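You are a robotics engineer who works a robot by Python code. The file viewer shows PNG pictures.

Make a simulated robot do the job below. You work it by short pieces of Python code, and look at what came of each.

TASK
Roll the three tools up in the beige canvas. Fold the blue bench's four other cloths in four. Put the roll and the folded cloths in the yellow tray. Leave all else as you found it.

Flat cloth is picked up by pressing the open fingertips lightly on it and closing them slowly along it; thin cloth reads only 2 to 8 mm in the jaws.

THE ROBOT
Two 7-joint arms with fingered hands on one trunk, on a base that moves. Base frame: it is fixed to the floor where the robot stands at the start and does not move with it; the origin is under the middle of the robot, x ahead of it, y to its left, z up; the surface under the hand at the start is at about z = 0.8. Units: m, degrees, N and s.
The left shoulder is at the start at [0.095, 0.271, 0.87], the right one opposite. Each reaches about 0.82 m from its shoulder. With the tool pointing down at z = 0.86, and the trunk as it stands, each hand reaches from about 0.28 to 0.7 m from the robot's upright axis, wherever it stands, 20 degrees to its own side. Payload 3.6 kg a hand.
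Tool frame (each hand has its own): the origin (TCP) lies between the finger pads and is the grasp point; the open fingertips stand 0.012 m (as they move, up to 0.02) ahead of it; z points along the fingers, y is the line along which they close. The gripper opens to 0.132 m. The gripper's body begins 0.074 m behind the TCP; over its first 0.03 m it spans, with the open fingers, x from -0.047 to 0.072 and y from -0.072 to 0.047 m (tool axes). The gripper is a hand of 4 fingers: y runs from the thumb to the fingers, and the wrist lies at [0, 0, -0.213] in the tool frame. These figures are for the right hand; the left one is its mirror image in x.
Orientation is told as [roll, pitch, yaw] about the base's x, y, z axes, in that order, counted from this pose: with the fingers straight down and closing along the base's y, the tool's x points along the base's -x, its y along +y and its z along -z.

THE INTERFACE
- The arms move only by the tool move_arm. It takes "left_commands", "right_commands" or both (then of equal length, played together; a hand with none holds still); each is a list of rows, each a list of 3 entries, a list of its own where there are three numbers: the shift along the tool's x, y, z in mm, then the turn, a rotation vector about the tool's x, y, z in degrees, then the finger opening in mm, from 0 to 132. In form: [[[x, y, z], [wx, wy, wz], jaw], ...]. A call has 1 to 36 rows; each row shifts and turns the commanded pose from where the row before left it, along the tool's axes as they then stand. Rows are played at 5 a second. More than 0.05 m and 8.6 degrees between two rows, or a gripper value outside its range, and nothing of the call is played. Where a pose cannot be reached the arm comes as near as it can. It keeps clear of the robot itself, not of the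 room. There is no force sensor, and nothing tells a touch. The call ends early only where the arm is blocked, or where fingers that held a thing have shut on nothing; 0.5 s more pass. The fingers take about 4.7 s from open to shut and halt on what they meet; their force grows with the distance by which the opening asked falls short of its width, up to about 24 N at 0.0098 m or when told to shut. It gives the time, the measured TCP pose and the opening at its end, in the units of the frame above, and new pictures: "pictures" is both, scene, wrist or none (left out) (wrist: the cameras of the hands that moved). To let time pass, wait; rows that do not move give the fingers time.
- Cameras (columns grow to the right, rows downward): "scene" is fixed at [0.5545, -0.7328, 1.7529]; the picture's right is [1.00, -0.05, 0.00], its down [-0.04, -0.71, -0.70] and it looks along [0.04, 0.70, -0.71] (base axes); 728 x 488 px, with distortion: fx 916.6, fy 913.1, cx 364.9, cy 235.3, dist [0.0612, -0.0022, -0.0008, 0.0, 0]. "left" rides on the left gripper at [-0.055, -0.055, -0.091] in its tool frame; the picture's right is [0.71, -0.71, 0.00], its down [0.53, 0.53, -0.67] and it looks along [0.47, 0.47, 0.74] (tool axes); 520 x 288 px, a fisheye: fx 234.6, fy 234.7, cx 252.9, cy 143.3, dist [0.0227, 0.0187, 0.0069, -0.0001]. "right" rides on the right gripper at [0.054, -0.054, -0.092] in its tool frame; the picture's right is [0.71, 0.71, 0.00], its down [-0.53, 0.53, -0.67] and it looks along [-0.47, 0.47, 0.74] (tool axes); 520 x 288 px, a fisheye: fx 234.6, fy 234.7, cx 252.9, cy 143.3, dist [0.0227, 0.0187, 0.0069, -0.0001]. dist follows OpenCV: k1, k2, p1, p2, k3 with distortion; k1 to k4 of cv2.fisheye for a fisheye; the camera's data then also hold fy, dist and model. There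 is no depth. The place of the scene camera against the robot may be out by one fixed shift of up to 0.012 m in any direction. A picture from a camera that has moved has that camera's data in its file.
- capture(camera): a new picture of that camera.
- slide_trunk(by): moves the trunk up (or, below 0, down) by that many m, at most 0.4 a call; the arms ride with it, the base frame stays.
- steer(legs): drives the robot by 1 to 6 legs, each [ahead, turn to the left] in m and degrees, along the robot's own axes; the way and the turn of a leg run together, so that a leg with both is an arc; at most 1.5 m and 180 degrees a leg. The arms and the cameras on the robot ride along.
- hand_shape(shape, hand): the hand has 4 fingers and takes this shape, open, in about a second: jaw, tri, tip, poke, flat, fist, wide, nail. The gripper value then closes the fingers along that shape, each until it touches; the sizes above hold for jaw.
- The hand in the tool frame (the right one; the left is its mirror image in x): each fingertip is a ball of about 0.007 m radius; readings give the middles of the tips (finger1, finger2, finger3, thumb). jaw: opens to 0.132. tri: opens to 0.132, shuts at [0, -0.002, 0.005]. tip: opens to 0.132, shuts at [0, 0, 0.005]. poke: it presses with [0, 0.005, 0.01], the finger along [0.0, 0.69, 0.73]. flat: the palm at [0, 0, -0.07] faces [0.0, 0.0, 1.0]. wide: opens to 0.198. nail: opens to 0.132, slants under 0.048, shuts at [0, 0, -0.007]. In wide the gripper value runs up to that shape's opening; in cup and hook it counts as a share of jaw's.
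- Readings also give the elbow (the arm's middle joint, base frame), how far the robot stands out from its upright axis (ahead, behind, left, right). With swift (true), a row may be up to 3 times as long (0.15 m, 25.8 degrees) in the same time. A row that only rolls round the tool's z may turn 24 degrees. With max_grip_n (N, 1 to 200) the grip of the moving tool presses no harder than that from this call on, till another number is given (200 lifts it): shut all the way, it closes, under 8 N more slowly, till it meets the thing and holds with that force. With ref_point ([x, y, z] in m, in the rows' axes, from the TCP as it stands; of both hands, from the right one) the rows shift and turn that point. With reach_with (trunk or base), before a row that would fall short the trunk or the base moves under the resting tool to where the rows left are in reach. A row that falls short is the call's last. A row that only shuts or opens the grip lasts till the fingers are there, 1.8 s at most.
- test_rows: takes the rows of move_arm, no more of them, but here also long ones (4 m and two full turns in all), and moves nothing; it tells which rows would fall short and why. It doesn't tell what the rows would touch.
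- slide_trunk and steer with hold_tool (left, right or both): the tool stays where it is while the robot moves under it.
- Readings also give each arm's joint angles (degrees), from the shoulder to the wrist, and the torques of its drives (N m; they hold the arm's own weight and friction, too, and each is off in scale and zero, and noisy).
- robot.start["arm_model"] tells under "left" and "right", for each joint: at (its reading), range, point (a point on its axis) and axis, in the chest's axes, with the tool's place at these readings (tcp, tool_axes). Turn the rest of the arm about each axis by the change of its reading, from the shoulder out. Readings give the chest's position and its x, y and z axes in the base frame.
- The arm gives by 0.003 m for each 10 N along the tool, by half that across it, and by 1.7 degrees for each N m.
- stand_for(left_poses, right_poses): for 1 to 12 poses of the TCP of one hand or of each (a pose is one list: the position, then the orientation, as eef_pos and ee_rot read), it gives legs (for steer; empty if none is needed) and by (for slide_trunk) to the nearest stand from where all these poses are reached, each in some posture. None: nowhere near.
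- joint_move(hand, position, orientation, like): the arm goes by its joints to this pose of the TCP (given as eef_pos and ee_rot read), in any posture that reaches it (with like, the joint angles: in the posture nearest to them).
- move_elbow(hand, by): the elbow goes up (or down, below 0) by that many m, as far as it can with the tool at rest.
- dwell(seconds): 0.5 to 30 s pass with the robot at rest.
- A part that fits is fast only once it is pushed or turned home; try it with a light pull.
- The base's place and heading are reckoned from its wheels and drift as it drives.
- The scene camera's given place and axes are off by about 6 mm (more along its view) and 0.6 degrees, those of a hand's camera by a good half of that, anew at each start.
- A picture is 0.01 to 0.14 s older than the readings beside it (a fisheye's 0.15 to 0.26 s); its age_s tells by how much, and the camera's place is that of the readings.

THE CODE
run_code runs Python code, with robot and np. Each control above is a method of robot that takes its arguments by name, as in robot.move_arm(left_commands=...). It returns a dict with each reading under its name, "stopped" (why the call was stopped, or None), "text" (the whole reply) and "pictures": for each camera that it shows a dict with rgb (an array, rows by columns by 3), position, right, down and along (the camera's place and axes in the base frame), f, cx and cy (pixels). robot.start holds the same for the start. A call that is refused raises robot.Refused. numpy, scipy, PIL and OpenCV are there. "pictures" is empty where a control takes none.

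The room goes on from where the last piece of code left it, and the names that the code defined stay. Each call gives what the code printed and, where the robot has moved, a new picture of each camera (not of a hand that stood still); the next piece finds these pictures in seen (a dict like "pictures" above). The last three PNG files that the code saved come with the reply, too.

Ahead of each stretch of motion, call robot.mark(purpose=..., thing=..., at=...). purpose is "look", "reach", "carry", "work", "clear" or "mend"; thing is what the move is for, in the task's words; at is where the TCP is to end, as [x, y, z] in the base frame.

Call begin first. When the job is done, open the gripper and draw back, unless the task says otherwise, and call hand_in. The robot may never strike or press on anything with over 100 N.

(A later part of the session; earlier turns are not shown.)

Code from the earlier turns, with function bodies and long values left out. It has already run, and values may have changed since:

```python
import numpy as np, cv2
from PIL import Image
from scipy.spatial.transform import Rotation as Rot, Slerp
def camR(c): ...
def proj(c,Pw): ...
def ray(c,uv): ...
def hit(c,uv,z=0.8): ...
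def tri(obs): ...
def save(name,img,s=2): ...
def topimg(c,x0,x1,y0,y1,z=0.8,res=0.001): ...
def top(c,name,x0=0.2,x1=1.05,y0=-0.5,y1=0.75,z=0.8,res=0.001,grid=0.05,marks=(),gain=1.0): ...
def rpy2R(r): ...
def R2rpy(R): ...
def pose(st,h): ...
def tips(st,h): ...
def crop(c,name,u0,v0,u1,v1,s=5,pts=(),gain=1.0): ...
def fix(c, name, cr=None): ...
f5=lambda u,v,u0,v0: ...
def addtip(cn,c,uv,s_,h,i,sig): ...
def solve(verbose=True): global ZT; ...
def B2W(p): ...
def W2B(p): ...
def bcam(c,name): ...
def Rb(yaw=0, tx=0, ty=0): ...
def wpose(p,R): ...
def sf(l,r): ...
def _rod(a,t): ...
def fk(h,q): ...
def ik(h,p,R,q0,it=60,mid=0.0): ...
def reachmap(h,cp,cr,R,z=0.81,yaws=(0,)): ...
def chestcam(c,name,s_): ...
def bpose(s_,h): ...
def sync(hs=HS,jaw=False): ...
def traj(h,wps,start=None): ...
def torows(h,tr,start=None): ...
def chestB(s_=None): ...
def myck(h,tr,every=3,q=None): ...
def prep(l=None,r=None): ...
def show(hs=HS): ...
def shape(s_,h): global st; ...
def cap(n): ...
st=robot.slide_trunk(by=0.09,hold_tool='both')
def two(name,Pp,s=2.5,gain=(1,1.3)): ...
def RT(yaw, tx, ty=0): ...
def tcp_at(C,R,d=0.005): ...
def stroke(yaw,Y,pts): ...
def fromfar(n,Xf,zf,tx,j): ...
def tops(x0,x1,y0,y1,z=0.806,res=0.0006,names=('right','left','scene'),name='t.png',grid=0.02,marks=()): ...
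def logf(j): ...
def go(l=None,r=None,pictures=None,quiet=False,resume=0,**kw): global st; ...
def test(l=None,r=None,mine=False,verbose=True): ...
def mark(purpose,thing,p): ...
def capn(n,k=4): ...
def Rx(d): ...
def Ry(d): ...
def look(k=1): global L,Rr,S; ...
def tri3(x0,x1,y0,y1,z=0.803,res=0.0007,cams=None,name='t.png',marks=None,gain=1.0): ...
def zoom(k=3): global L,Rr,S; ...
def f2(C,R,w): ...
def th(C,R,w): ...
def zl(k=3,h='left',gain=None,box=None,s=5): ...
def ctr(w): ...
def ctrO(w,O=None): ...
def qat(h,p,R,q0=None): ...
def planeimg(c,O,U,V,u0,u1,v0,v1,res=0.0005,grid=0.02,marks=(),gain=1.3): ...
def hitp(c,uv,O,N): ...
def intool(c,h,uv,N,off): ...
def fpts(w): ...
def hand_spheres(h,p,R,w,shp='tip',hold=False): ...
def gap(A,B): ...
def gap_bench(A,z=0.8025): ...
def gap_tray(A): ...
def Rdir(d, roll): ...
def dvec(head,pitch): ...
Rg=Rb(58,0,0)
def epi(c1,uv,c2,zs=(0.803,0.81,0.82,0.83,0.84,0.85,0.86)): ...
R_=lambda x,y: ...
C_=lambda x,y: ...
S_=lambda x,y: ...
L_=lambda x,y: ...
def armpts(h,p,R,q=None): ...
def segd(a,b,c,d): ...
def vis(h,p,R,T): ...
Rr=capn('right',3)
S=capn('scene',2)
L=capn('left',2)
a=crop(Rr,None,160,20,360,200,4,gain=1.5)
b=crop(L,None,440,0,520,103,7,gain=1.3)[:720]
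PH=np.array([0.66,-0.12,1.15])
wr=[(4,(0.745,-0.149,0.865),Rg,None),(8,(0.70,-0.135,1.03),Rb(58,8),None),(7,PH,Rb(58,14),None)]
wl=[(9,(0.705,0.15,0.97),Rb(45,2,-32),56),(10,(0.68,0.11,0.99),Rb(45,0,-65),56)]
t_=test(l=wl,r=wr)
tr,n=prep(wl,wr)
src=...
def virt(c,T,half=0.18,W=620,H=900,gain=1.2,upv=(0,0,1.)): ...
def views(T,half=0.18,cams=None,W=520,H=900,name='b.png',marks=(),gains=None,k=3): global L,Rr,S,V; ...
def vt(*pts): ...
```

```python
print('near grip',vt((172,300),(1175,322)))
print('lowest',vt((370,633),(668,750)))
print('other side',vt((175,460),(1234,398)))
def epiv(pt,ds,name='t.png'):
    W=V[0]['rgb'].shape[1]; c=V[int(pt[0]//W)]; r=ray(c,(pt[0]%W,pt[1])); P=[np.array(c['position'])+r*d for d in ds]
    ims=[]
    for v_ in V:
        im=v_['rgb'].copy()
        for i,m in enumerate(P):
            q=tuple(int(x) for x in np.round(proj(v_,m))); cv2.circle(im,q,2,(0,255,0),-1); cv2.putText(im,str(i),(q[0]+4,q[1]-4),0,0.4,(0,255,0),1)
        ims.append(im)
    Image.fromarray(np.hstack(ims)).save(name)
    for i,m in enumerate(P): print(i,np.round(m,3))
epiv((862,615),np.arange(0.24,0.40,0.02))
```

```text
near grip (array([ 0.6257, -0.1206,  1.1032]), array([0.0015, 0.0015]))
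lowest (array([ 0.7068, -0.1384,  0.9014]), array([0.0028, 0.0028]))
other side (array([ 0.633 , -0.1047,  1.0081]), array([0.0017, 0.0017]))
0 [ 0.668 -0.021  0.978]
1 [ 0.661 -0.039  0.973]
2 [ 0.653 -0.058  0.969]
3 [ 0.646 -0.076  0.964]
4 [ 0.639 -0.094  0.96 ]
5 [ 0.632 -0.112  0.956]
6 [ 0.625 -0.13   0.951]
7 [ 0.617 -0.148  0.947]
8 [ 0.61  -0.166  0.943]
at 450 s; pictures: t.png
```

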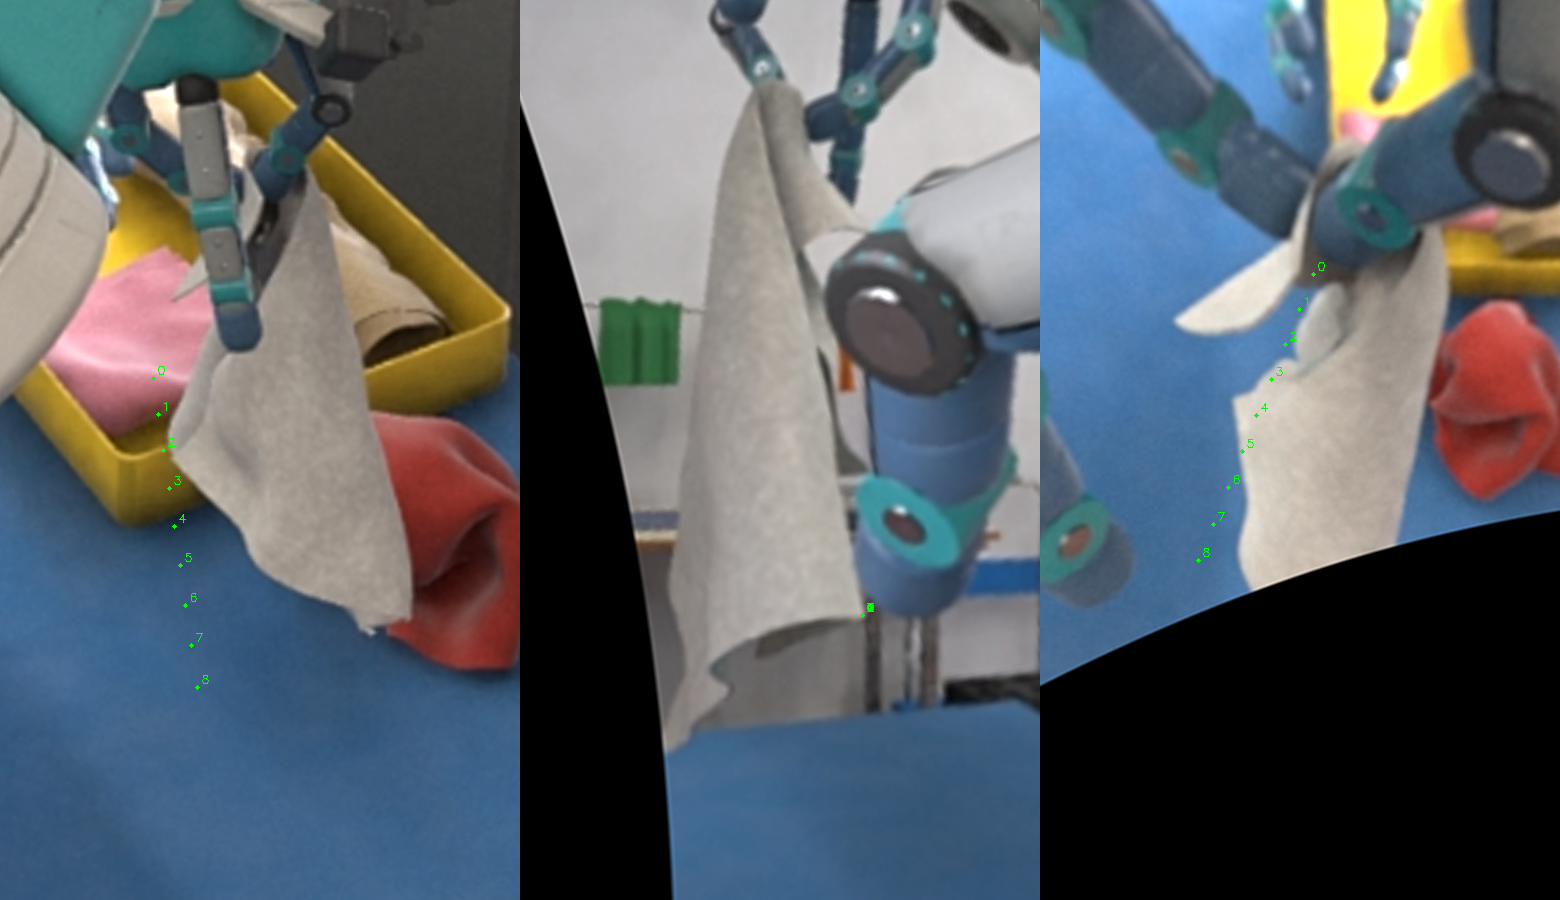

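```python
Rz=lambda d:Rot.from_euler('z',d,degrees=True).as_matrix()
print(np.round(Rb(45,0,-90),2),np.round(Rdir(dvec(-90,0),-135),2))
A=np.array([0.6257,-0.1206,1.1032]); pr,Rr_=bpose(st,'right'); At=Rr_.T@(A-pr); print('A in right tool',At*1000)
views(A+[0.015,0,0.015],0.065,cams=(S,L,Rr),gains=(1.2,1.2,1.5),marks=[A,pr],H=640)
epiv((520+200,470),[0.30],name='t.png')
```

```text
[[-0.71 -0.71  0.  ]
 [-0.    0.   -1.  ]
 [ 0.71 -0.71 -0.  ]] [[-0.71 -0.71  0.  ]
 [-0.   -0.   -1.  ]
 [ 0.71 -0.71  0.  ]]
A in right tool [23.6699 36.8762 38.9842]
0 [ 0.664 -0.085  1.08 ]
at 450 s; pictures: b.png, t.png
```

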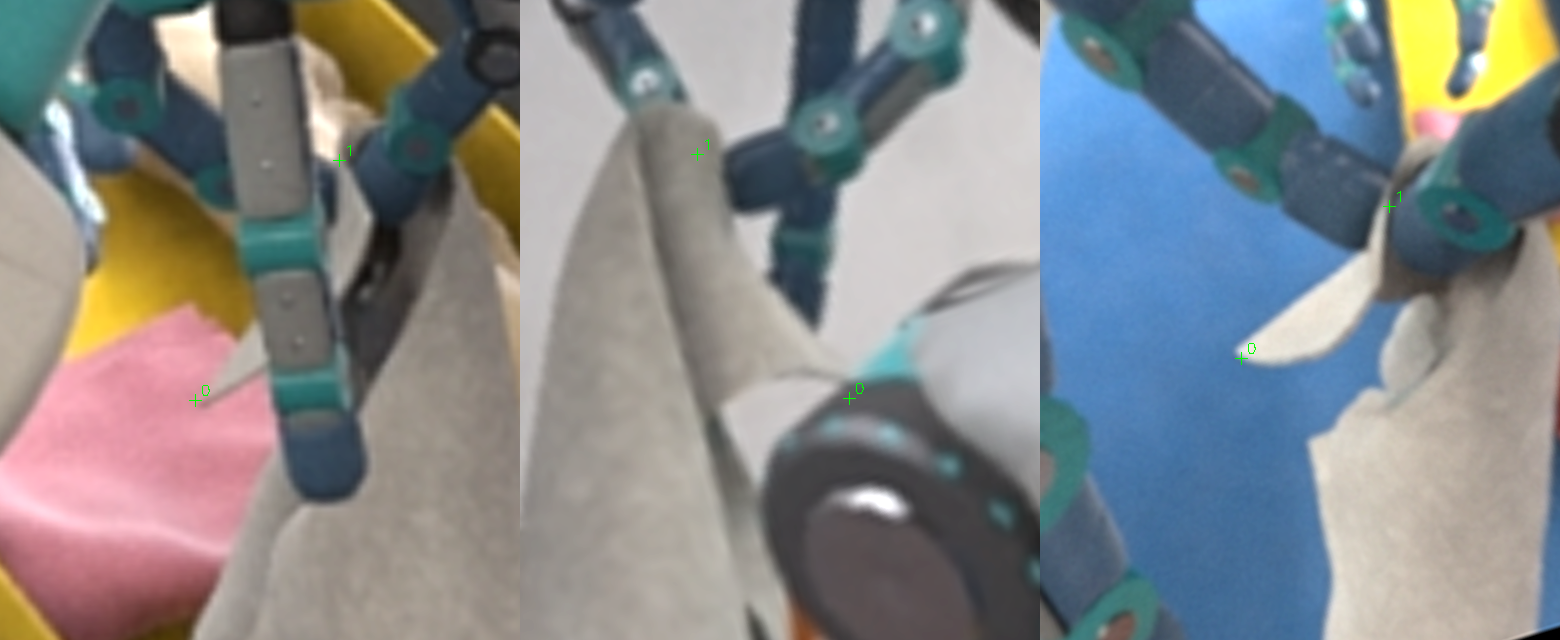

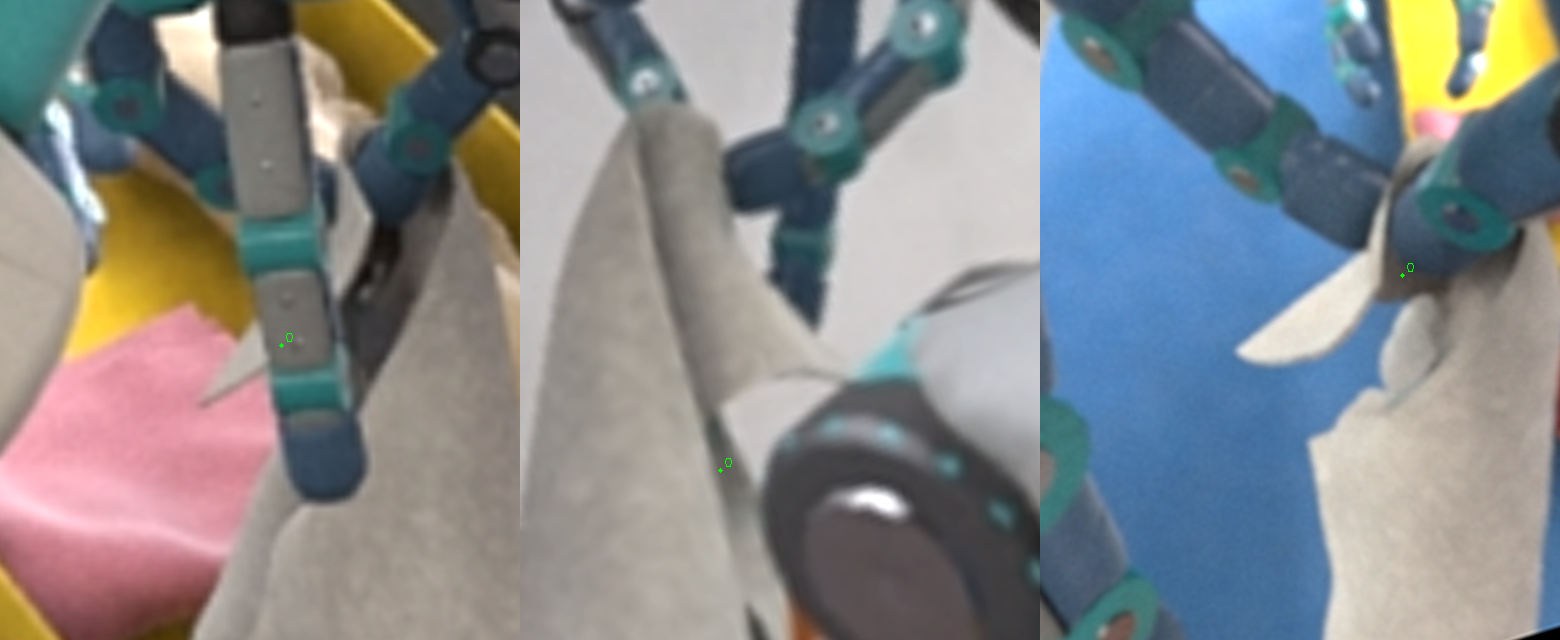

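```python
src='''
def vray(pt):
    W=V[0]['rgb'].shape[1]; c=V[int(pt[0]//W)]; return np.array(c['position']),ray(c,(pt[0]%W,pt[1]))
def edir(*pairs):
    N=[]
    for a,b in pairs:
        n=np.cross(vray(a)[1],vray(b)[1]); N.append(n/np.linalg.norm(n))
    u,s,vh=np.linalg.svd(np.array(N)); d=vh[-1]
    if d@(vray(pairs[0][1])[1]-vray(pairs[0][0])[1])<0: d=-d
    return np.round(d,3),np.round(s,3)
'''
exec(src); open('/workdir/runs/start0/lib11.py','a').write(src)
aL,aR,aS=(858,380),(1237,352),(203,405)
Lup,Llo=(aL,(790,305)),(aL,(770,374)); Rul,Rlr=(aR,(1310,292)),(aR,(1315,358)); Sup,Slo=(aS,(262,325)),(aS,(268,378))
for nm,c in dict(AB1=(Lup,Rlr,Sup),AB2=(Lup,Rlr,Slo),AD1=(Llo,Rul,Sup),AD2=(Llo,Rul,Slo),x1=(Lup,Rul,Sup),x2=(Llo,Rlr,Slo)).items(): print(nm,edir(*c))
print(vt(aL,aR,aS)); print('AD bend',vt((722,410),(1385,240)))
```

```text
AB1 (array([ 0.389, -0.433,  0.813]), array([1.591, 0.665, 0.161]))
AB2 (array([ 0.454, -0.536,  0.712]), array([1.596, 0.652, 0.167]))
AD1 (array([ 0.688,  0.704, -0.175]), array([1.582, 0.704, 0.04 ]))
AD2 (array([ 0.68 ,  0.675, -0.287]), array([1.598, 0.622, 0.243]))
x1 (array([0.756, 0.186, 0.627]), array([1.713, 0.256, 0.025]))
x2 (array([ 0.992, -0.106,  0.063]), array([1.622, 0.595, 0.127]))
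(array([ 0.625 , -0.1218,  1.1058]), array([0.0021, 0.0013, 0.0028]))
AD bend (array([ 0.6624, -0.0828,  1.0913]), array([0.0026, 0.0026]))
at 450 s; pictures: none, as the robot has not moved
```

```python
src='''
def unit(v): v=np.array(v,float); return v/np.linalg.norm(v)
def Rzn(h,z,n):
    # jaw grasp: fingers along z, camera on the side n (normal of the cloth)
    z=unit(z); n=unit(np.array(n)-z*(np.array(n)@z)); t=np.cross(z,n)
    # left camera along (-x-y), right camera along (x-y)
    if h=='left': x=(-n+t)/2**.5
    else: x=(n+t)/2**.5
    y=np.cross(z,x); R=np.array([x,y,z]).T
    c=R@np.array([-1. if h=='left' else 1.,-1,0])/2**.5; assert c@n>0.99,c@n
    return R
def Rz(d): return Rot.from_euler('z',d,degrees=True).as_matrix()
'''
exec(src); open('/workdir/runs/start0/lib11.py','a').write(src)
A=np.array([0.625,-0.1215,1.105]); AD=unit([0.688,0.704,-0.2]); AB=unit([0.42,-0.45,0.78]); AB=unit(AB-AD*(AB@AD)); n_=np.cross(AB,AD); print(AB,n_)
HR=hand_spheres('right',pr,Rr_,11,'tip',True)
for ang in (0,15,30,45):
  z=AD*np.cos(np.radians(ang))+AB*np.sin(np.radians(ang)); R=Rzn('left',z,n_)
  for a,b in ((0.016,0.016),(0.02,0.012),(0.024,0.010)):
    G=A+a*AD+b*AB; p=G-0.003*z
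    print(ang,a,b,[round(min(gap(hand_spheres('left',p-t*z,R,w,'jaw'),HR) for t in (0,0.01,0.02,0.04)),4) for w in (11,24,32,40)])
```

```text
[ 0.5584 -0.3294  0.7614] [-0.468   0.6327  0.617 ]
0 0.016 0.016 [np.float64(-0.0081), np.float64(-0.007), np.float64(-0.0059), np.float64(-0.0077)]
0 0.02 0.012 [np.float64(-0.0064), np.float64(-0.0059), np.float64(-0.0059), np.float64(-0.0068)]
0 0.024 0.01 [np.float64(-0.0073), np.float64(-0.0073), np.float64(-0.0073), np.float64(-0.0073)]
15 0.016 0.016 [np.float64(0.0021), np.float64(0.0003), np.float64(-0.0033), np.float64(-0.0063)]
15 0.02 0.012 [np.float64(0.0065), np.float64(0.0027), np.float64(0.0), np.float64(-0.0022)]
15 0.024 0.01 [np.float64(0.0084), np.float64(0.0042), np.float64(0.0014), np.float64(-0.001)]
30 0.016 0.016 [np.float64(0.0072), np.float64(0.0018), np.float64(-0.001), np.float64(-0.003)]
30 0.02 0.012 [np.float64(0.0107), np.float64(0.0051), np.float64(0.0019), np.float64(-0.0008)]
30 0.024 0.01 [np.float64(0.0122), np.float64(0.0074), np.float64(0.0041), np.float64(0.0011)]
45 0.016 0.016 [np.float64(0.0086), np.float64(0.0044), np.float64(0.0026), np.float64(0.0016)]
45 0.02 0.012 [np.float64(0.0119), np.float64(0.0071), np.float64(0.0047), np.float64(0.003)]
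45 0.024 0.01 [np.float64(0.0141), np.float64(0.0089), np.float64(0.0061), np.float64(0.0039)]
at 450 s; pictures: none, as the robot has not moved
```

```python
RH2=Rz(-85)@Rb(58,14); PH2=np.array([0.655,-0.115,1.15])
zL=dvec(-62,0); RL=Rzn('left',zL,np.cross([0,0,1.],zL)+[0,0,0.25]); PL=np.array([0.615,0.015,1.06])
wr=[(16,PH2,RH2,None)]; wl=[(16,PL,RL,40)]
t_=test(l=wl,r=wr,mine=True); assert t_.count('out of reach')==0
tr,n=prep(wl,wr)
print(min(gap(hand_spheres('left',*a,'jaw'),hand_spheres('right',b[0],b[1],10,'tip',True)) for a,b in zip(tr['left'],tr['right'])))
```

```text
left rows 16 max step 10.7 mm 2.7 deg
l 0 [0.678 0.106 0.993] [ 62.  53. -54.  83. -44.  55. -25.] elbow [0.43 0.46 1.08] 
l 3 [0.666 0.09  1.005] [ 59.  56. -53.  93. -46.  43. -22.] elbow [0.42 0.47 1.07] 
l 6 [0.652 0.069 1.02 ] [ 58.  57. -54. 103. -50.  29. -18.] elbow [0.41 0.48 1.07] 
l 9 [0.637 0.046 1.037] [ 60.  60. -60. 112. -57.  13. -11.] elbow [0.41 0.49 1.08] 
l 12 [0.623 0.027 1.051] [ 72.  62. -78. 119. -58.  -9.  -7.] elbow [0.42 0.48 1.13] 
l 15 [0.615 0.015 1.06 ] [ 76.  60. -84. 122. -50. -22. -16.] elbow [0.43 0.47 1.14] 
right rows 16 max step 0.6 mm 6.0 deg
r 0 [ 0.66 -0.12  1.15] [127.  45. -98.  82. 116. -82. -85.] elbow [ 0.43 -0.35  1.35] 
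r 3 [ 0.659 -0.119  1.15 ] [124.  43. -93.  80. 112. -88. -69.] elbow [ 0.44 -0.34  1.34] 
r 6 [ 0.658 -0.118  1.15 ] [123.  39. -92.  76. 112. -93. -52.] elbow [ 0.45 -0.32  1.33] 
r 9 [ 0.657 -0.117  1.15 ] [123.  36. -93.  71. 113. -97. -37.] elbow [ 0.45 -0.3   1.33] 
r 12 [ 0.656 -0.116  1.15 ] [ 124.   33.  -94.   66.  115. -101.  -23.] elbow [ 0.46 -0.29  1.33] 
r 15 [ 0.655 -0.115  1.15 ] [ 123.   31.  -95.   61.  117. -103.  -12.] elbow [ 0.46 -0.28  1.32] 
every row is in reach
left fingertips at the last pose, as now bent (base frame): [[0.588, 0.264, 1.044], [0.557, 0.227, 1.031], [0.549, 0.218, 1.079], [0.581, 0.254, 1.092]]
right fingertips at the last pose, as now bent (base frame): [[0.576, 0.143, 1.137], [0.651, 0.144, 1.147], [0.724, 0.132, 1.156], [0.649, 0.131, 1.149]]
0.09012228286879563
at 450 s; pictures: scene
```

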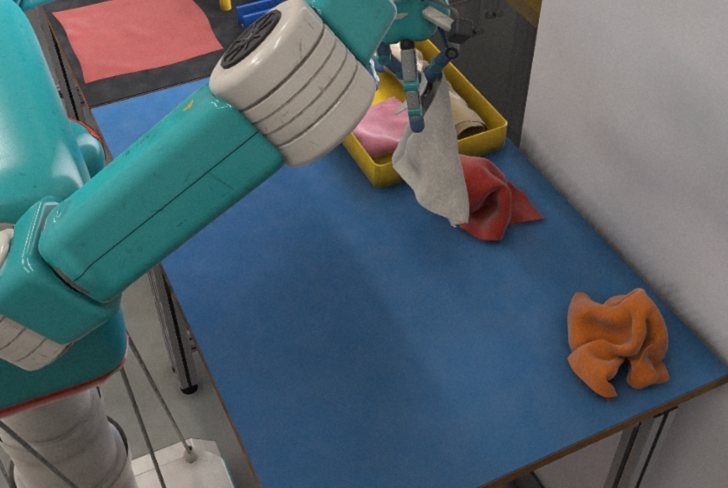

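```python
mark('reach','grey cloth',PL)
go(l=wl,r=wr); views((0.655,-0.11,1.04),0.16,k=1)
```

```text
t 453.2
left p [0.615  0.0149 1.0619] err mm [-0.  -0.1  1.9] deg [ 0.2 -0.1 -0.4] w 0.04 jaw q [ 78.  61. -86. 123. -51. -22. -14.] tau [13.1, 3.15, 5.47, -0.23, -0.17, -0.52, -0.01]
right p [ 0.6545 -0.1147  1.1505] err mm [-0.5  0.3  0.5] deg [-0.1  0.1  0.1] w 0.011 tip q [ 133.   28. -115.   61.  134.  -95.  -18.] tau [14.3, 6.63, 2.81, -2.83, -0.27, -0.12, -0.13]
at 455 s; pictures: scene, right, left, b.png
```

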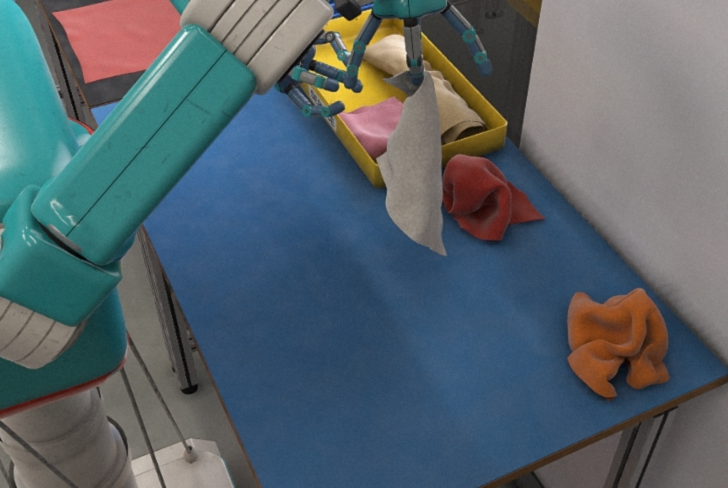

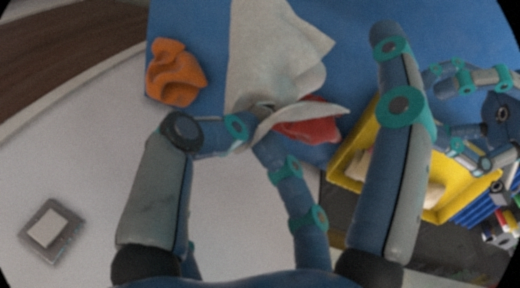

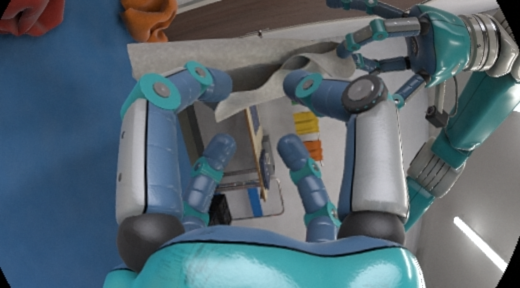

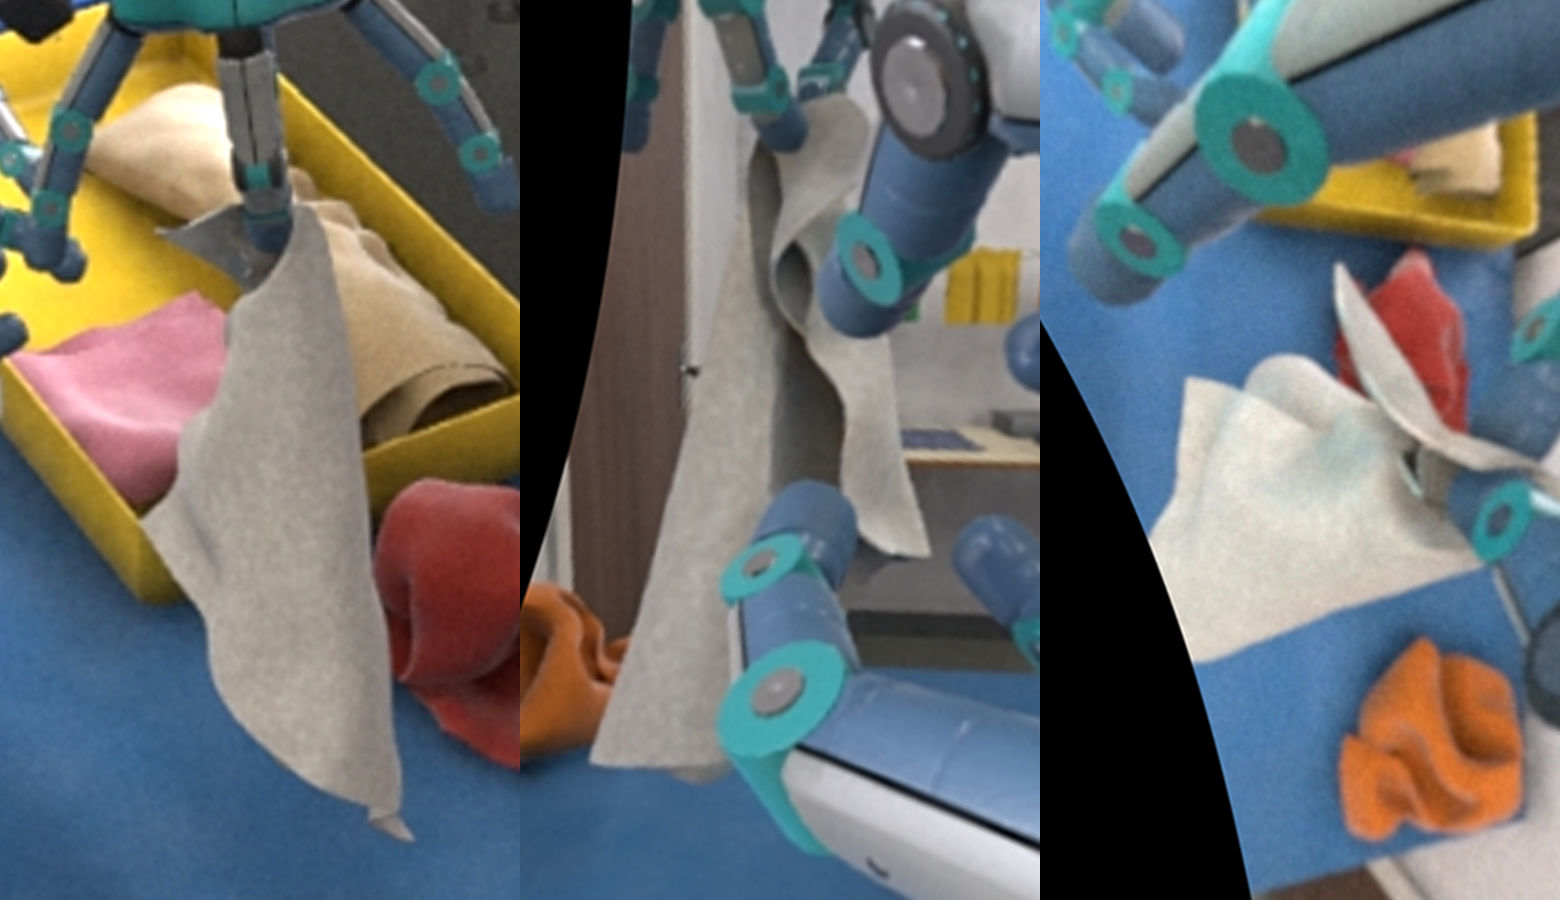

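```python
views((0.655,-0.11,1.04),0.16,k=3)
```

```text
at 458 s; pictures: b.png
```

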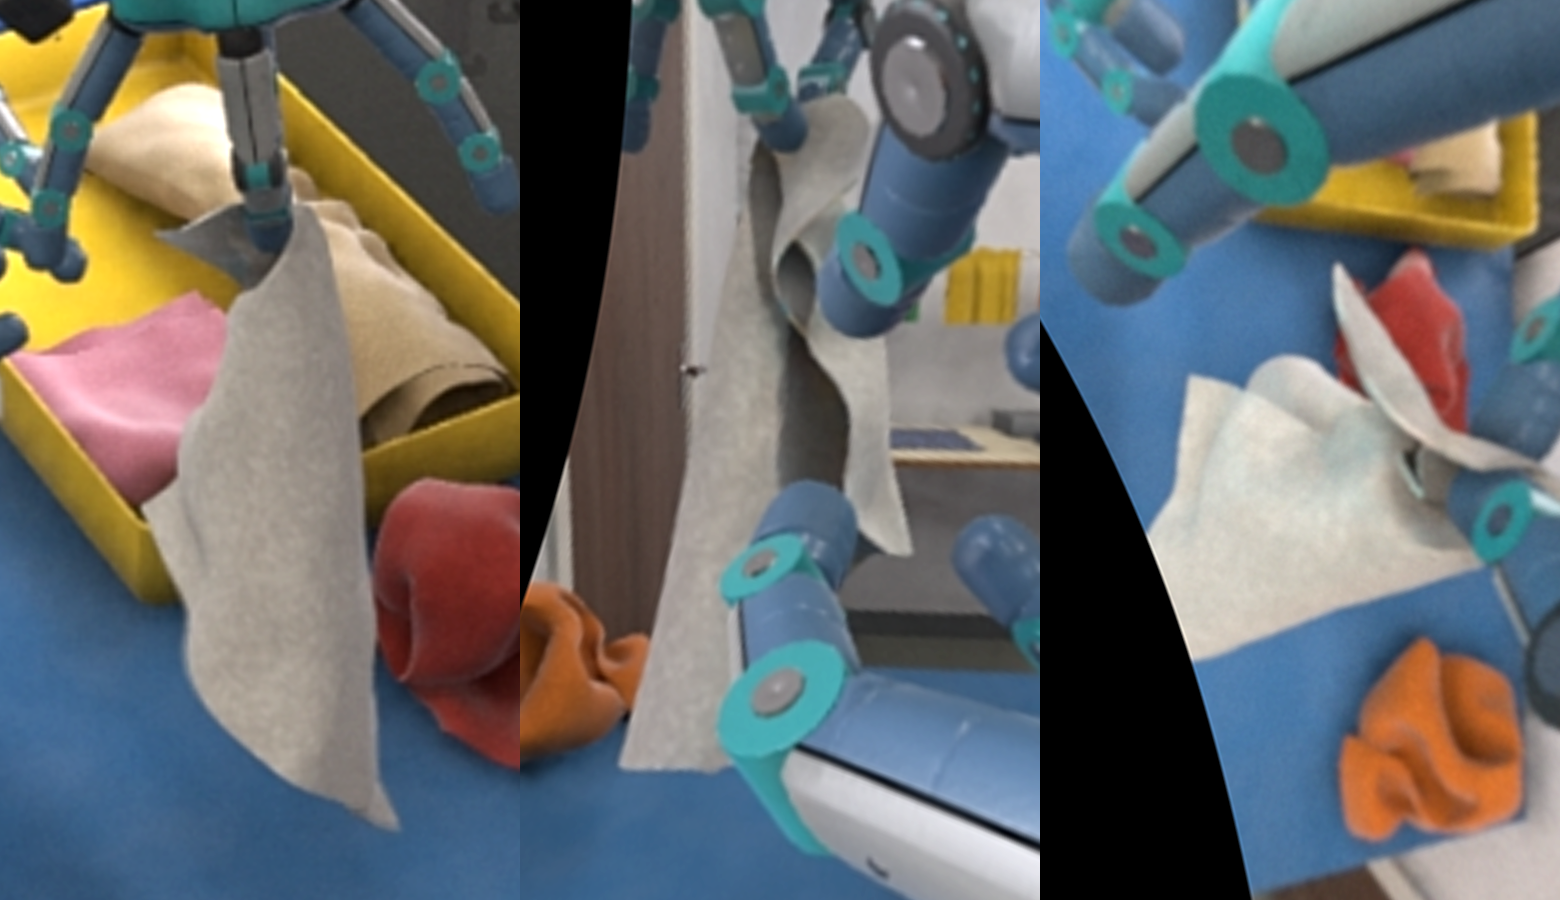

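```python
print('A',vt((160,235),(1336,263)))
print('B',vt((143,508),(1190,376)),vt((143,508),(912,553)),vt((1190,376),(912,553)))
print('low',vt((400,830),(620,768)))
views((0.63,-0.09,1.0),0.07,cams=(S,L,Rr),gains=(1.2,1.2,1.5),H=700,marks=[vt((143,508),(1190,376))[0]])
```

```text
A (array([ 0.6373, -0.069 ,  1.1137]), array([0.0005, 0.0005]))
B (array([ 0.6223, -0.0802,  1.004 ]), array([0.0003, 0.0003])) (array([ 0.6141, -0.0885,  1.0114]), array([0.0043, 0.0043])) (array([ 0.6156, -0.0809,  1.0132]), array([0.0048, 0.0048]))
low (array([ 0.7131, -0.1516,  0.8749]), array([0.0214, 0.0214]))
at 458 s; pictures: b.png
```

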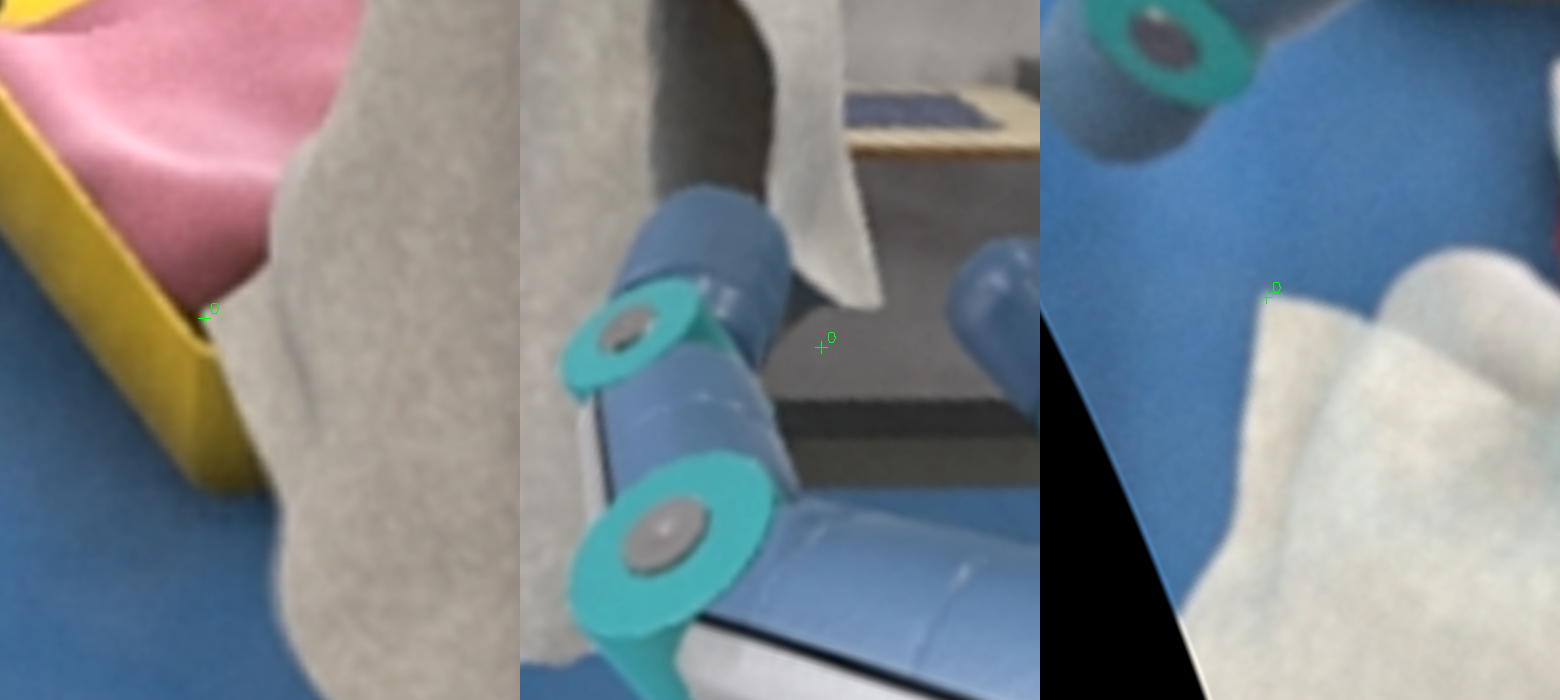

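```python
A=np.array([0.6373,-0.069,1.1137]); AD2=Rz(-85)@AD; AB2=Rz(-85)@AB; pr,Rr_=bpose(st,'right'); print(Rr_.T@(A-pr)*1000)
views(A+[0.01,-0.02,0.0],0.06,H=640,marks=[A,A+0.025*AD2,A+0.05*AD2,A+0.025*AB2,A+0.05*AB2,pr+0.005*Rr_[:,2]],k=2)
```

```text
[39.9323 39.4658 24.2513]
at 458 s; pictures: b.png
```

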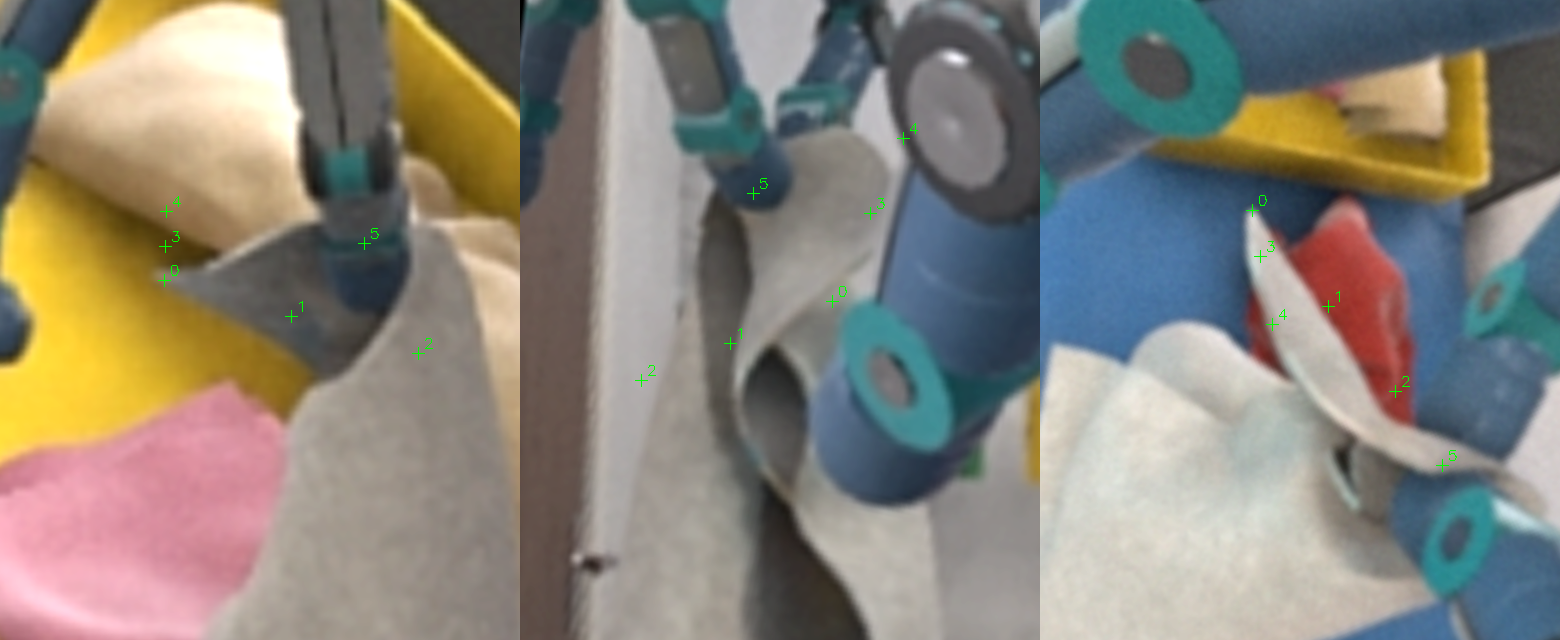

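```python
aS,aR=(157,273),(1252,208)
for aL in [(885,245),(895,240),(905,235),(915,228),(930,220)]: print(aL,vt(aS,aL,aR),vt(aL,aR))
epiv(aR,np.arange(0.11,0.17,0.005))
```

```text
(885, 245) (array([ 0.6306, -0.075 ,  1.124 ]), array([0.0031, 0.0027, 0.0027])) (array([ 0.6299, -0.0735,  1.1252]), array([0.0021, 0.0021]))
(895, 240) (array([ 0.6296, -0.0758,  1.1252]), array([0.0036, 0.0035, 0.0033])) (array([ 0.6286, -0.0741,  1.1265]), array([0.0027, 0.0027]))
(905, 235) (array([ 0.6286, -0.0767,  1.1264]), array([0.0042, 0.0042, 0.0039])) (array([ 0.6274, -0.0747,  1.1278]), array([0.0033, 0.0033]))
(915, 228) (array([ 0.6274, -0.0777,  1.1278]), array([0.0049, 0.005 , 0.0044])) (array([ 0.6261, -0.0754,  1.1294]), array([0.0038, 0.0038]))
(930, 220) (array([ 0.6259, -0.079 ,  1.1296]), array([0.0057, 0.0062, 0.0053])) (array([ 0.6242, -0.0763,  1.1314]), array([0.0047, 0.0047]))
0 [ 0.623 -0.081  1.146]
1 [ 0.625 -0.079  1.142]
2 [ 0.627 -0.078  1.137]
3 [ 0.629 -0.076  1.133]
4 [ 0.631 -0.074  1.129]
5 [ 0.632 -0.073  1.124]
6 [ 0.634 -0.071  1.12 ]
7 [ 0.636 -0.069  1.116]
8 [ 0.638 -0.068  1.111]
9 [ 0.64  -0.066  1.107]
10 [ 0.642 -0.064  1.103]
11 [ 0.644 -0.063  1.098]
12 [ 0.646 -0.061  1.094]
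at 458 s; pictures: t.png
```

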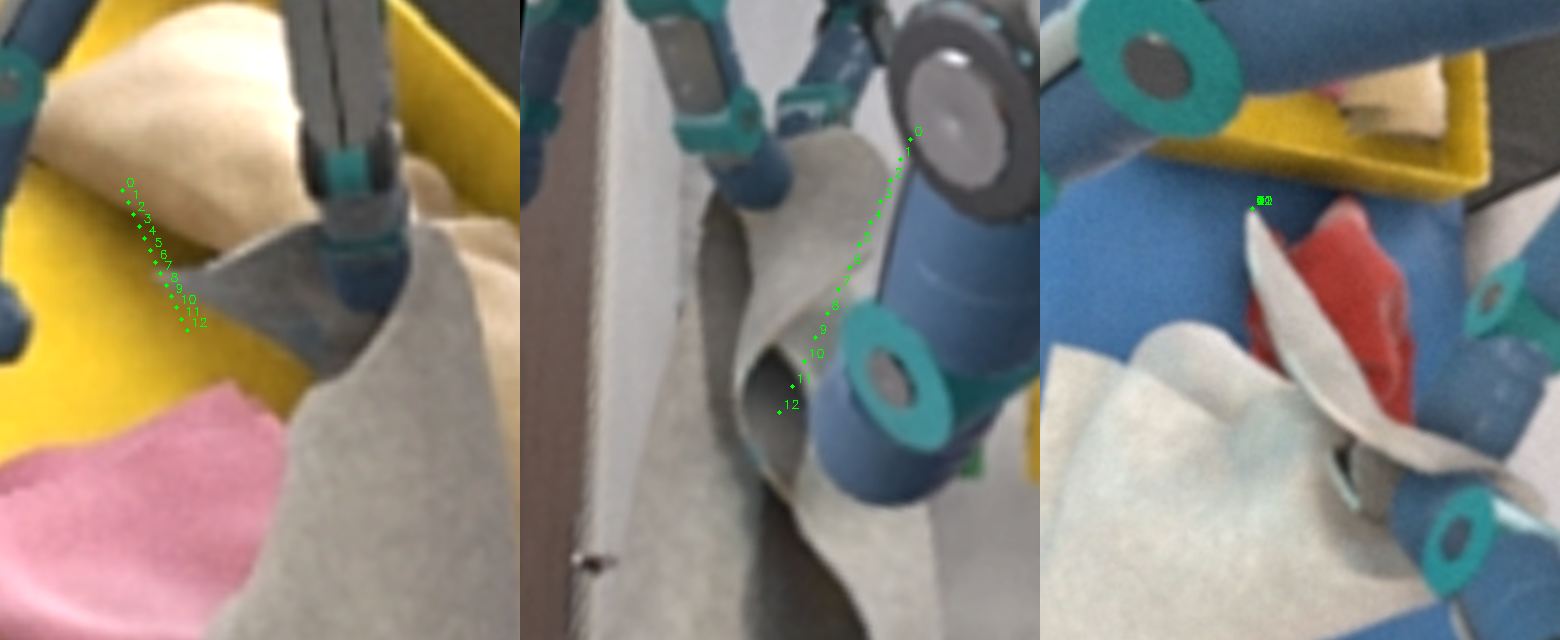

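```python
aL=(855,275)
A,e=vt(aS,aL,aR); print(A,e)
AB,s1=edir((aS,(240,248)),(aL,(888,205)),(aR,(1325,318))); AD,s2=edir((aS,(250,328)),(aL,(790,322)),(aR,(1262,325))); print(AB,s1,AD,s2,np.degrees(np.arccos(AB@AD)))
d_=unit(AB+AD); n_=unit(np.cross(AB,AD)); print('d',d_,'n',n_,np.degrees(np.arctan2(d_[1],d_[0])))
HR=hand_spheres('right',pr,Rr_,11,'tip',True)
u_=np.cross(d_,n_); u_*=np.sign(u_[2])
for ang in (-25,-15,0,10):
  z=d_*np.cos(np.radians(ang))+u_*np.sin(np.radians(ang)); R=Rzn('left',z,n_)
  for a,b in ((0.022,0),(0.022,-0.004),(0.026,-0.004)):
    G=A+a*d_+b*u_; p=G-0.003*z
    print(ang,a,b,[float(round(min(gap(hand_spheres('left',p-t*z,R,w,'jaw'),HR) for t in (0,0.01,0.02,0.04)),4)) for w in (11,24,32,40)])
views(A+[0.01,-0.02,0.0],0.06,H=640,cams=(S,L,Rr),gains=(1.2,1.3,1.5),marks=[A,A+0.02*AD,A+0.04*AD,A+0.02*AB,A+0.04*AB,A+0.022*d_])
```

```text
[ 0.6342 -0.0712  1.1185] [0.0008 0.0009 0.001 ]
[-0.135 -0.733  0.667] [1.528 0.791 0.196] [ 0.007 -0.974  0.225] [1.694 0.359 0.057] 30.336723310120373
d [-0.0663 -0.8843  0.4621] n [0.9602 0.0694 0.2706] -94.28831889185776
-25 0.022 0 [0.0072, 0.0034, 0.0012, -0.0019]
-25 0.022 -0.004 [0.0075, 0.0036, 0.0016, -0.0012]
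-25 0.026 -0.004 [0.0041, 0.0007, -0.0016, -0.0038]
-15 0.022 0 [0.0111, 0.0073, 0.0044, 0.0011]
-15 0.022 -0.004 [0.0117, 0.0083, 0.0054, 0.0024]
-15 0.026 -0.004 [0.0088, 0.005, 0.0029, -0.0001]
0 0.022 0 [0.0147, 0.0113, 0.0083, 0.0048]
0 0.022 -0.004 [0.014, 0.0109, 0.0091, 0.0066]
0 0.026 -0.004 [0.0117, 0.0086, 0.0067, 0.0047]
10 0.022 0 [0.0137, 0.0114, 0.0102, 0.007]
10 0.022 -0.004 [0.015, 0.0123, 0.011, 0.0084]
10 0.026 -0.004 [0.0125, 0.0099, 0.0083, 0.0066]
at 458 s; pictures: b.png
```

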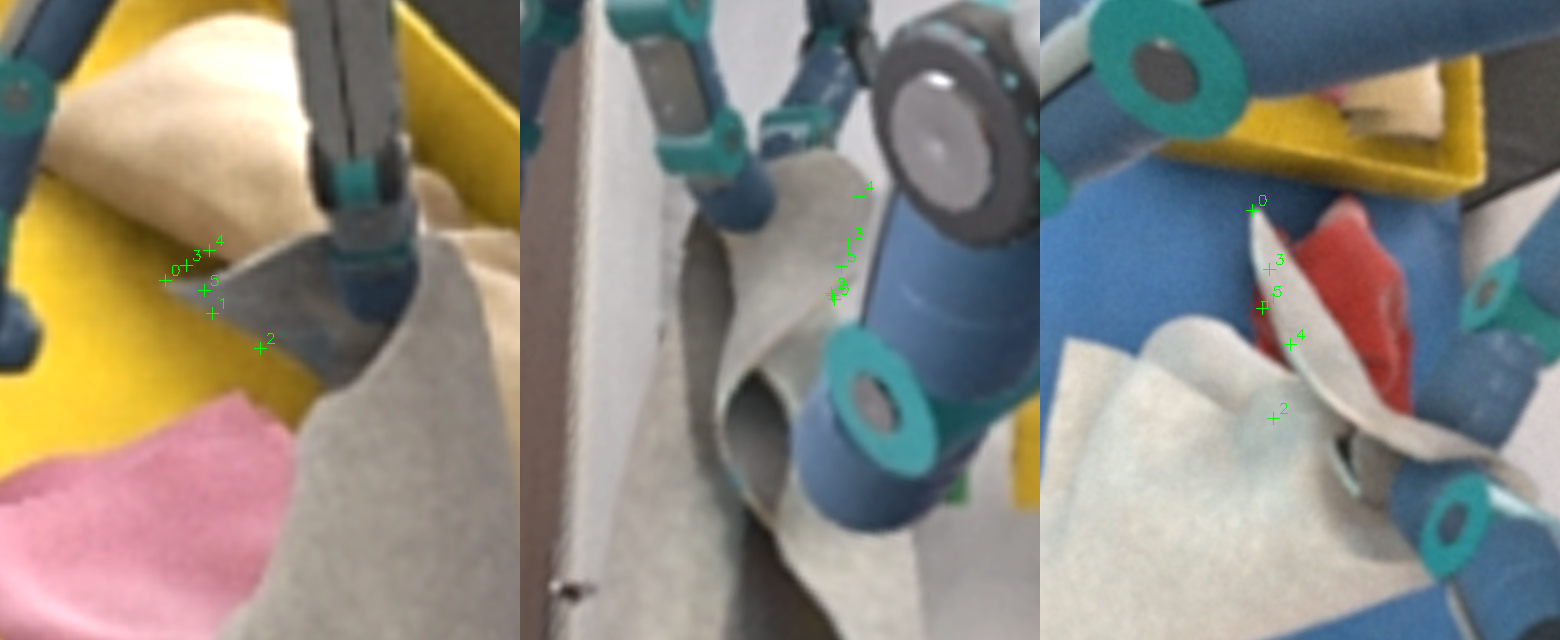

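```python
aS,aL,aR=(165,280),(835,297),(1252,210)
for up_S,lo_S in (((240,265),(260,338)),((260,338),(240,265))):
    AB,s1=edir((aS,up_S),(aL,(868,225)),(aR,(1262,320))); AD,s2=edir((aS,lo_S),(aL,(772,345)),(aR,(1325,320))); print(AB,s1,AD,s2,np.degrees(np.arccos(AB@AD)))
    AB_,_=edir((aL,(868,225)),(aR,(1262,320))); AD_,_=edir((aL,(772,345)),(aR,(1325,320)))
print(AB_,AD_,np.degrees(np.arccos(AB_@AD_)))
print('AD bend',vt((728,400),(1412,415)),vt((728,400),(1412,415),(330,388)))
print('pleat top',vt((820,152),(1500,465)))
```

```text
[-0.2   -0.78   0.593] [1.526 0.82  0.005] [ 0.723 -0.461 -0.514] [1.693 0.361 0.066] 95.15336696757278
[-0.069 -0.936  0.344] [1.707 0.295 0.01 ] [-0.174 -0.784  0.596] [1.619 0.512 0.344] 18.037511372303456
[-0.304 -0.563  0.769] [ 0.733 -0.5   -0.461] 107.20797425732916
AD bend (array([ 0.663 , -0.1094,  1.1112]), array([0.0094, 0.0094])) (array([ 0.6588, -0.107 ,  1.1109]), array([0.0066, 0.0129, 0.0075]))
pleat top (array([ 0.6413, -0.119 ,  1.1649]), array([0.0063, 0.0063]))
at 458 s; pictures: none, as the robot has not moved
```

```python
AB=unit([-0.23,-0.72,0.65]); AD=unit([0.73,-0.47,-0.50])
d_=unit(AB+AD); n_=unit(np.cross(AB,AD)); print('d',d_,'n',n_,np.degrees(np.arctan2(d_[1],d_[0])))
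u_=np.cross(d_,n_); u_*=np.sign(u_[2]); print(u_)
for ang in (-20,-10,0,10):
  z=d_*np.cos(np.radians(ang))+u_*np.sin(np.radians(ang)); R=Rzn('left',z,n_)
  for a,b in ((0.020,0),(0.022,-0.003),(0.026,-0.004)):
    G=A+a*d_+b*u_; p=G-0.003*z
    print(ang,a,b,[float(round(min(gap(hand_spheres('left',p-t*z,R,w,'jaw'),HR) for t in (0,0.01,0.02,0.04)),4)) for w in (11,24,32,40)])
views(A+[0.01,-0.02,0.0],0.06,H=640,cams=(S,L,Rr),gains=(1.2,1.3,1.5),marks=[A,A+0.02*AD,A+0.04*AD,A+0.02*AB,A+0.04*AB,A+0.022*d_])
```

```text
d [ 0.3829 -0.9163  0.1176] n [0.6744 0.3643 0.6422] -67.31853259366551
[-0.6313 -0.1666  0.7575]
-20 0.02 0 [-0.0098, -0.0086, -0.0081, -0.0076]
-20 0.022 -0.003 [-0.0075, -0.0075, -0.0076, -0.0068]
-20 0.026 -0.004 [-0.0084, -0.0082, -0.0074, -0.0073]
-10 0.02 0 [-0.0035, -0.0038, -0.0046, -0.0047]
-10 0.022 -0.003 [-0.002, -0.0029, -0.0028, -0.0026]
-10 0.026 -0.004 [-0.002, -0.0032, -0.0033, -0.0027]
0 0.02 0 [0.0045, 0.0025, 0.0015, 0.0009]
0 0.022 -0.003 [0.0058, 0.0047, 0.0034, 0.0025]
0 0.026 -0.004 [0.0051, 0.0036, 0.0032, 0.0021]
10 0.02 0 [0.012, 0.0098, 0.0083, 0.0067]
10 0.022 -0.003 [0.0129, 0.0108, 0.0093, 0.0086]
10 0.026 -0.004 [0.0097, 0.0072, 0.006, 0.0049]
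at 458 s; pictures: b.png
```

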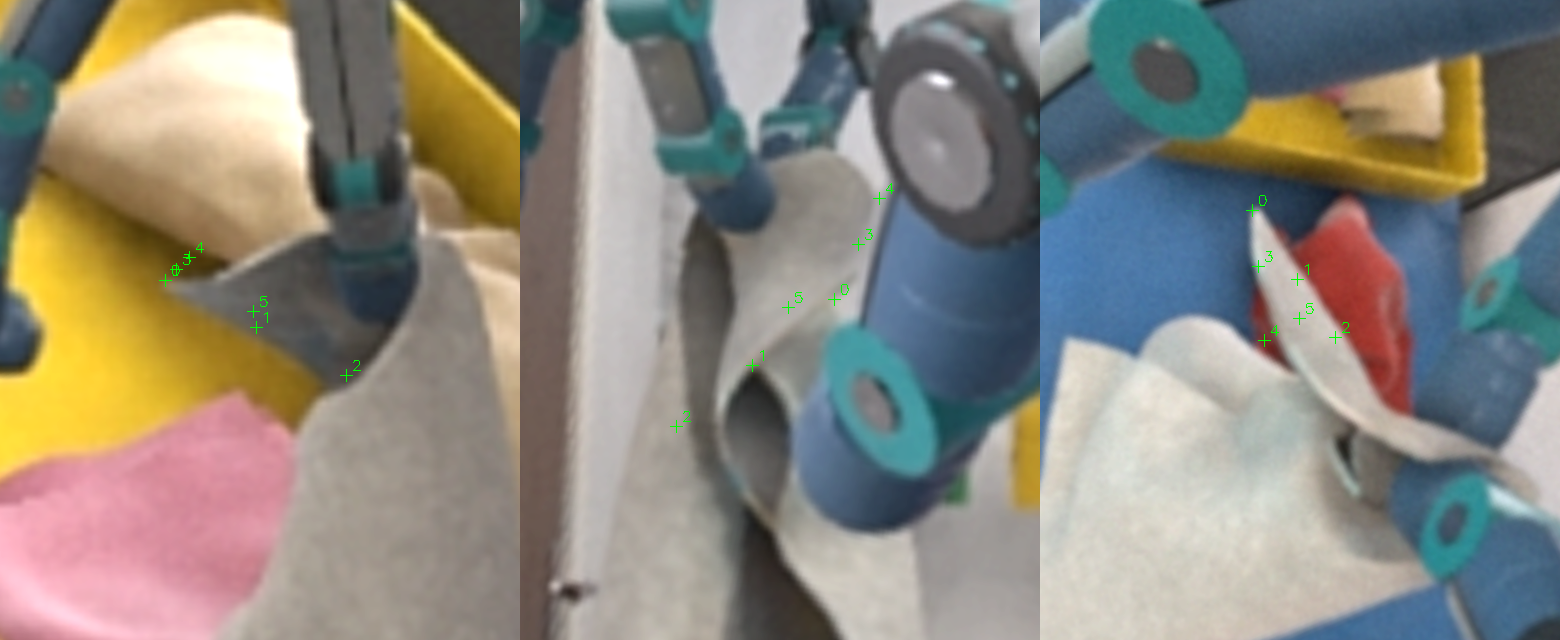

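```python
zG=d_*np.cos(np.radians(10))+u_*np.sin(np.radians(10)); RG=Rzn('left',zG,n_+[0.1,0.05,0]); G=A+0.022*d_-0.002*u_; PG=G-0.003*zG-[0,0,0.0018]
wl=[(7,PG-0.06*zG,RG,38),(3,PG-0.033*zG,RG,38)]
t_=test(l=wl,mine=True); assert 'every row is in reach' in t_
print([float(round(gap(hand_spheres('left',*a,'jaw'),HR),3)) for a in traj('left',wl)])
mark('reach','grey cloth',PG)
go(l=wl); views(A,0.05,H=640,marks=[A,A+0.02*AD,A+0.02*AB,G],k=2)
```

```text
left rows 10 max step 10.8 mm 4.9 deg
l 0 [0.616 0.011 1.064] [ 75.  59. -82. 121. -56. -21. -14.] elbow [0.43 0.47 1.13] 
l 3 [ 0.621 -0.009  1.085] [ 65.  53. -69. 114. -84. -14.  -3.] elbow [0.43 0.45 1.08] 
l 6 [ 0.627 -0.032  1.102] [  71.   49.  -75.  107. -105.  -22.   12.] elbow [0.46 0.43 1.09] 
l 9 [ 0.634 -0.057  1.109] [  74.   45.  -75.  104. -101.  -22.    9.] elbow [0.47 0.41 1.1 ] 
every row is in reach
left fingertips at the last pose, as now bent (base frame): [[0.634, 0.196, 1.108], [0.614, 0.173, 1.087], [0.591, 0.165, 1.115], [0.611, 0.187, 1.138]]
[0.086, 0.079, 0.071, 0.063, 0.054, 0.046, 0.039, 0.031, 0.025, 0.023]
t 461.0
left p [ 0.6349 -0.0573  1.1104] err mm [0.6 0.2 1.5] deg [0.1 0.  0.1] w 0.0407 jaw q [  74.   45.  -75.  104. -100.  -21.    8.] tau [14.39, 3.77, 6.27, 0.38, -0.11, -0.67, 0.08]
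at 461 s; pictures: scene, left, b.png
```

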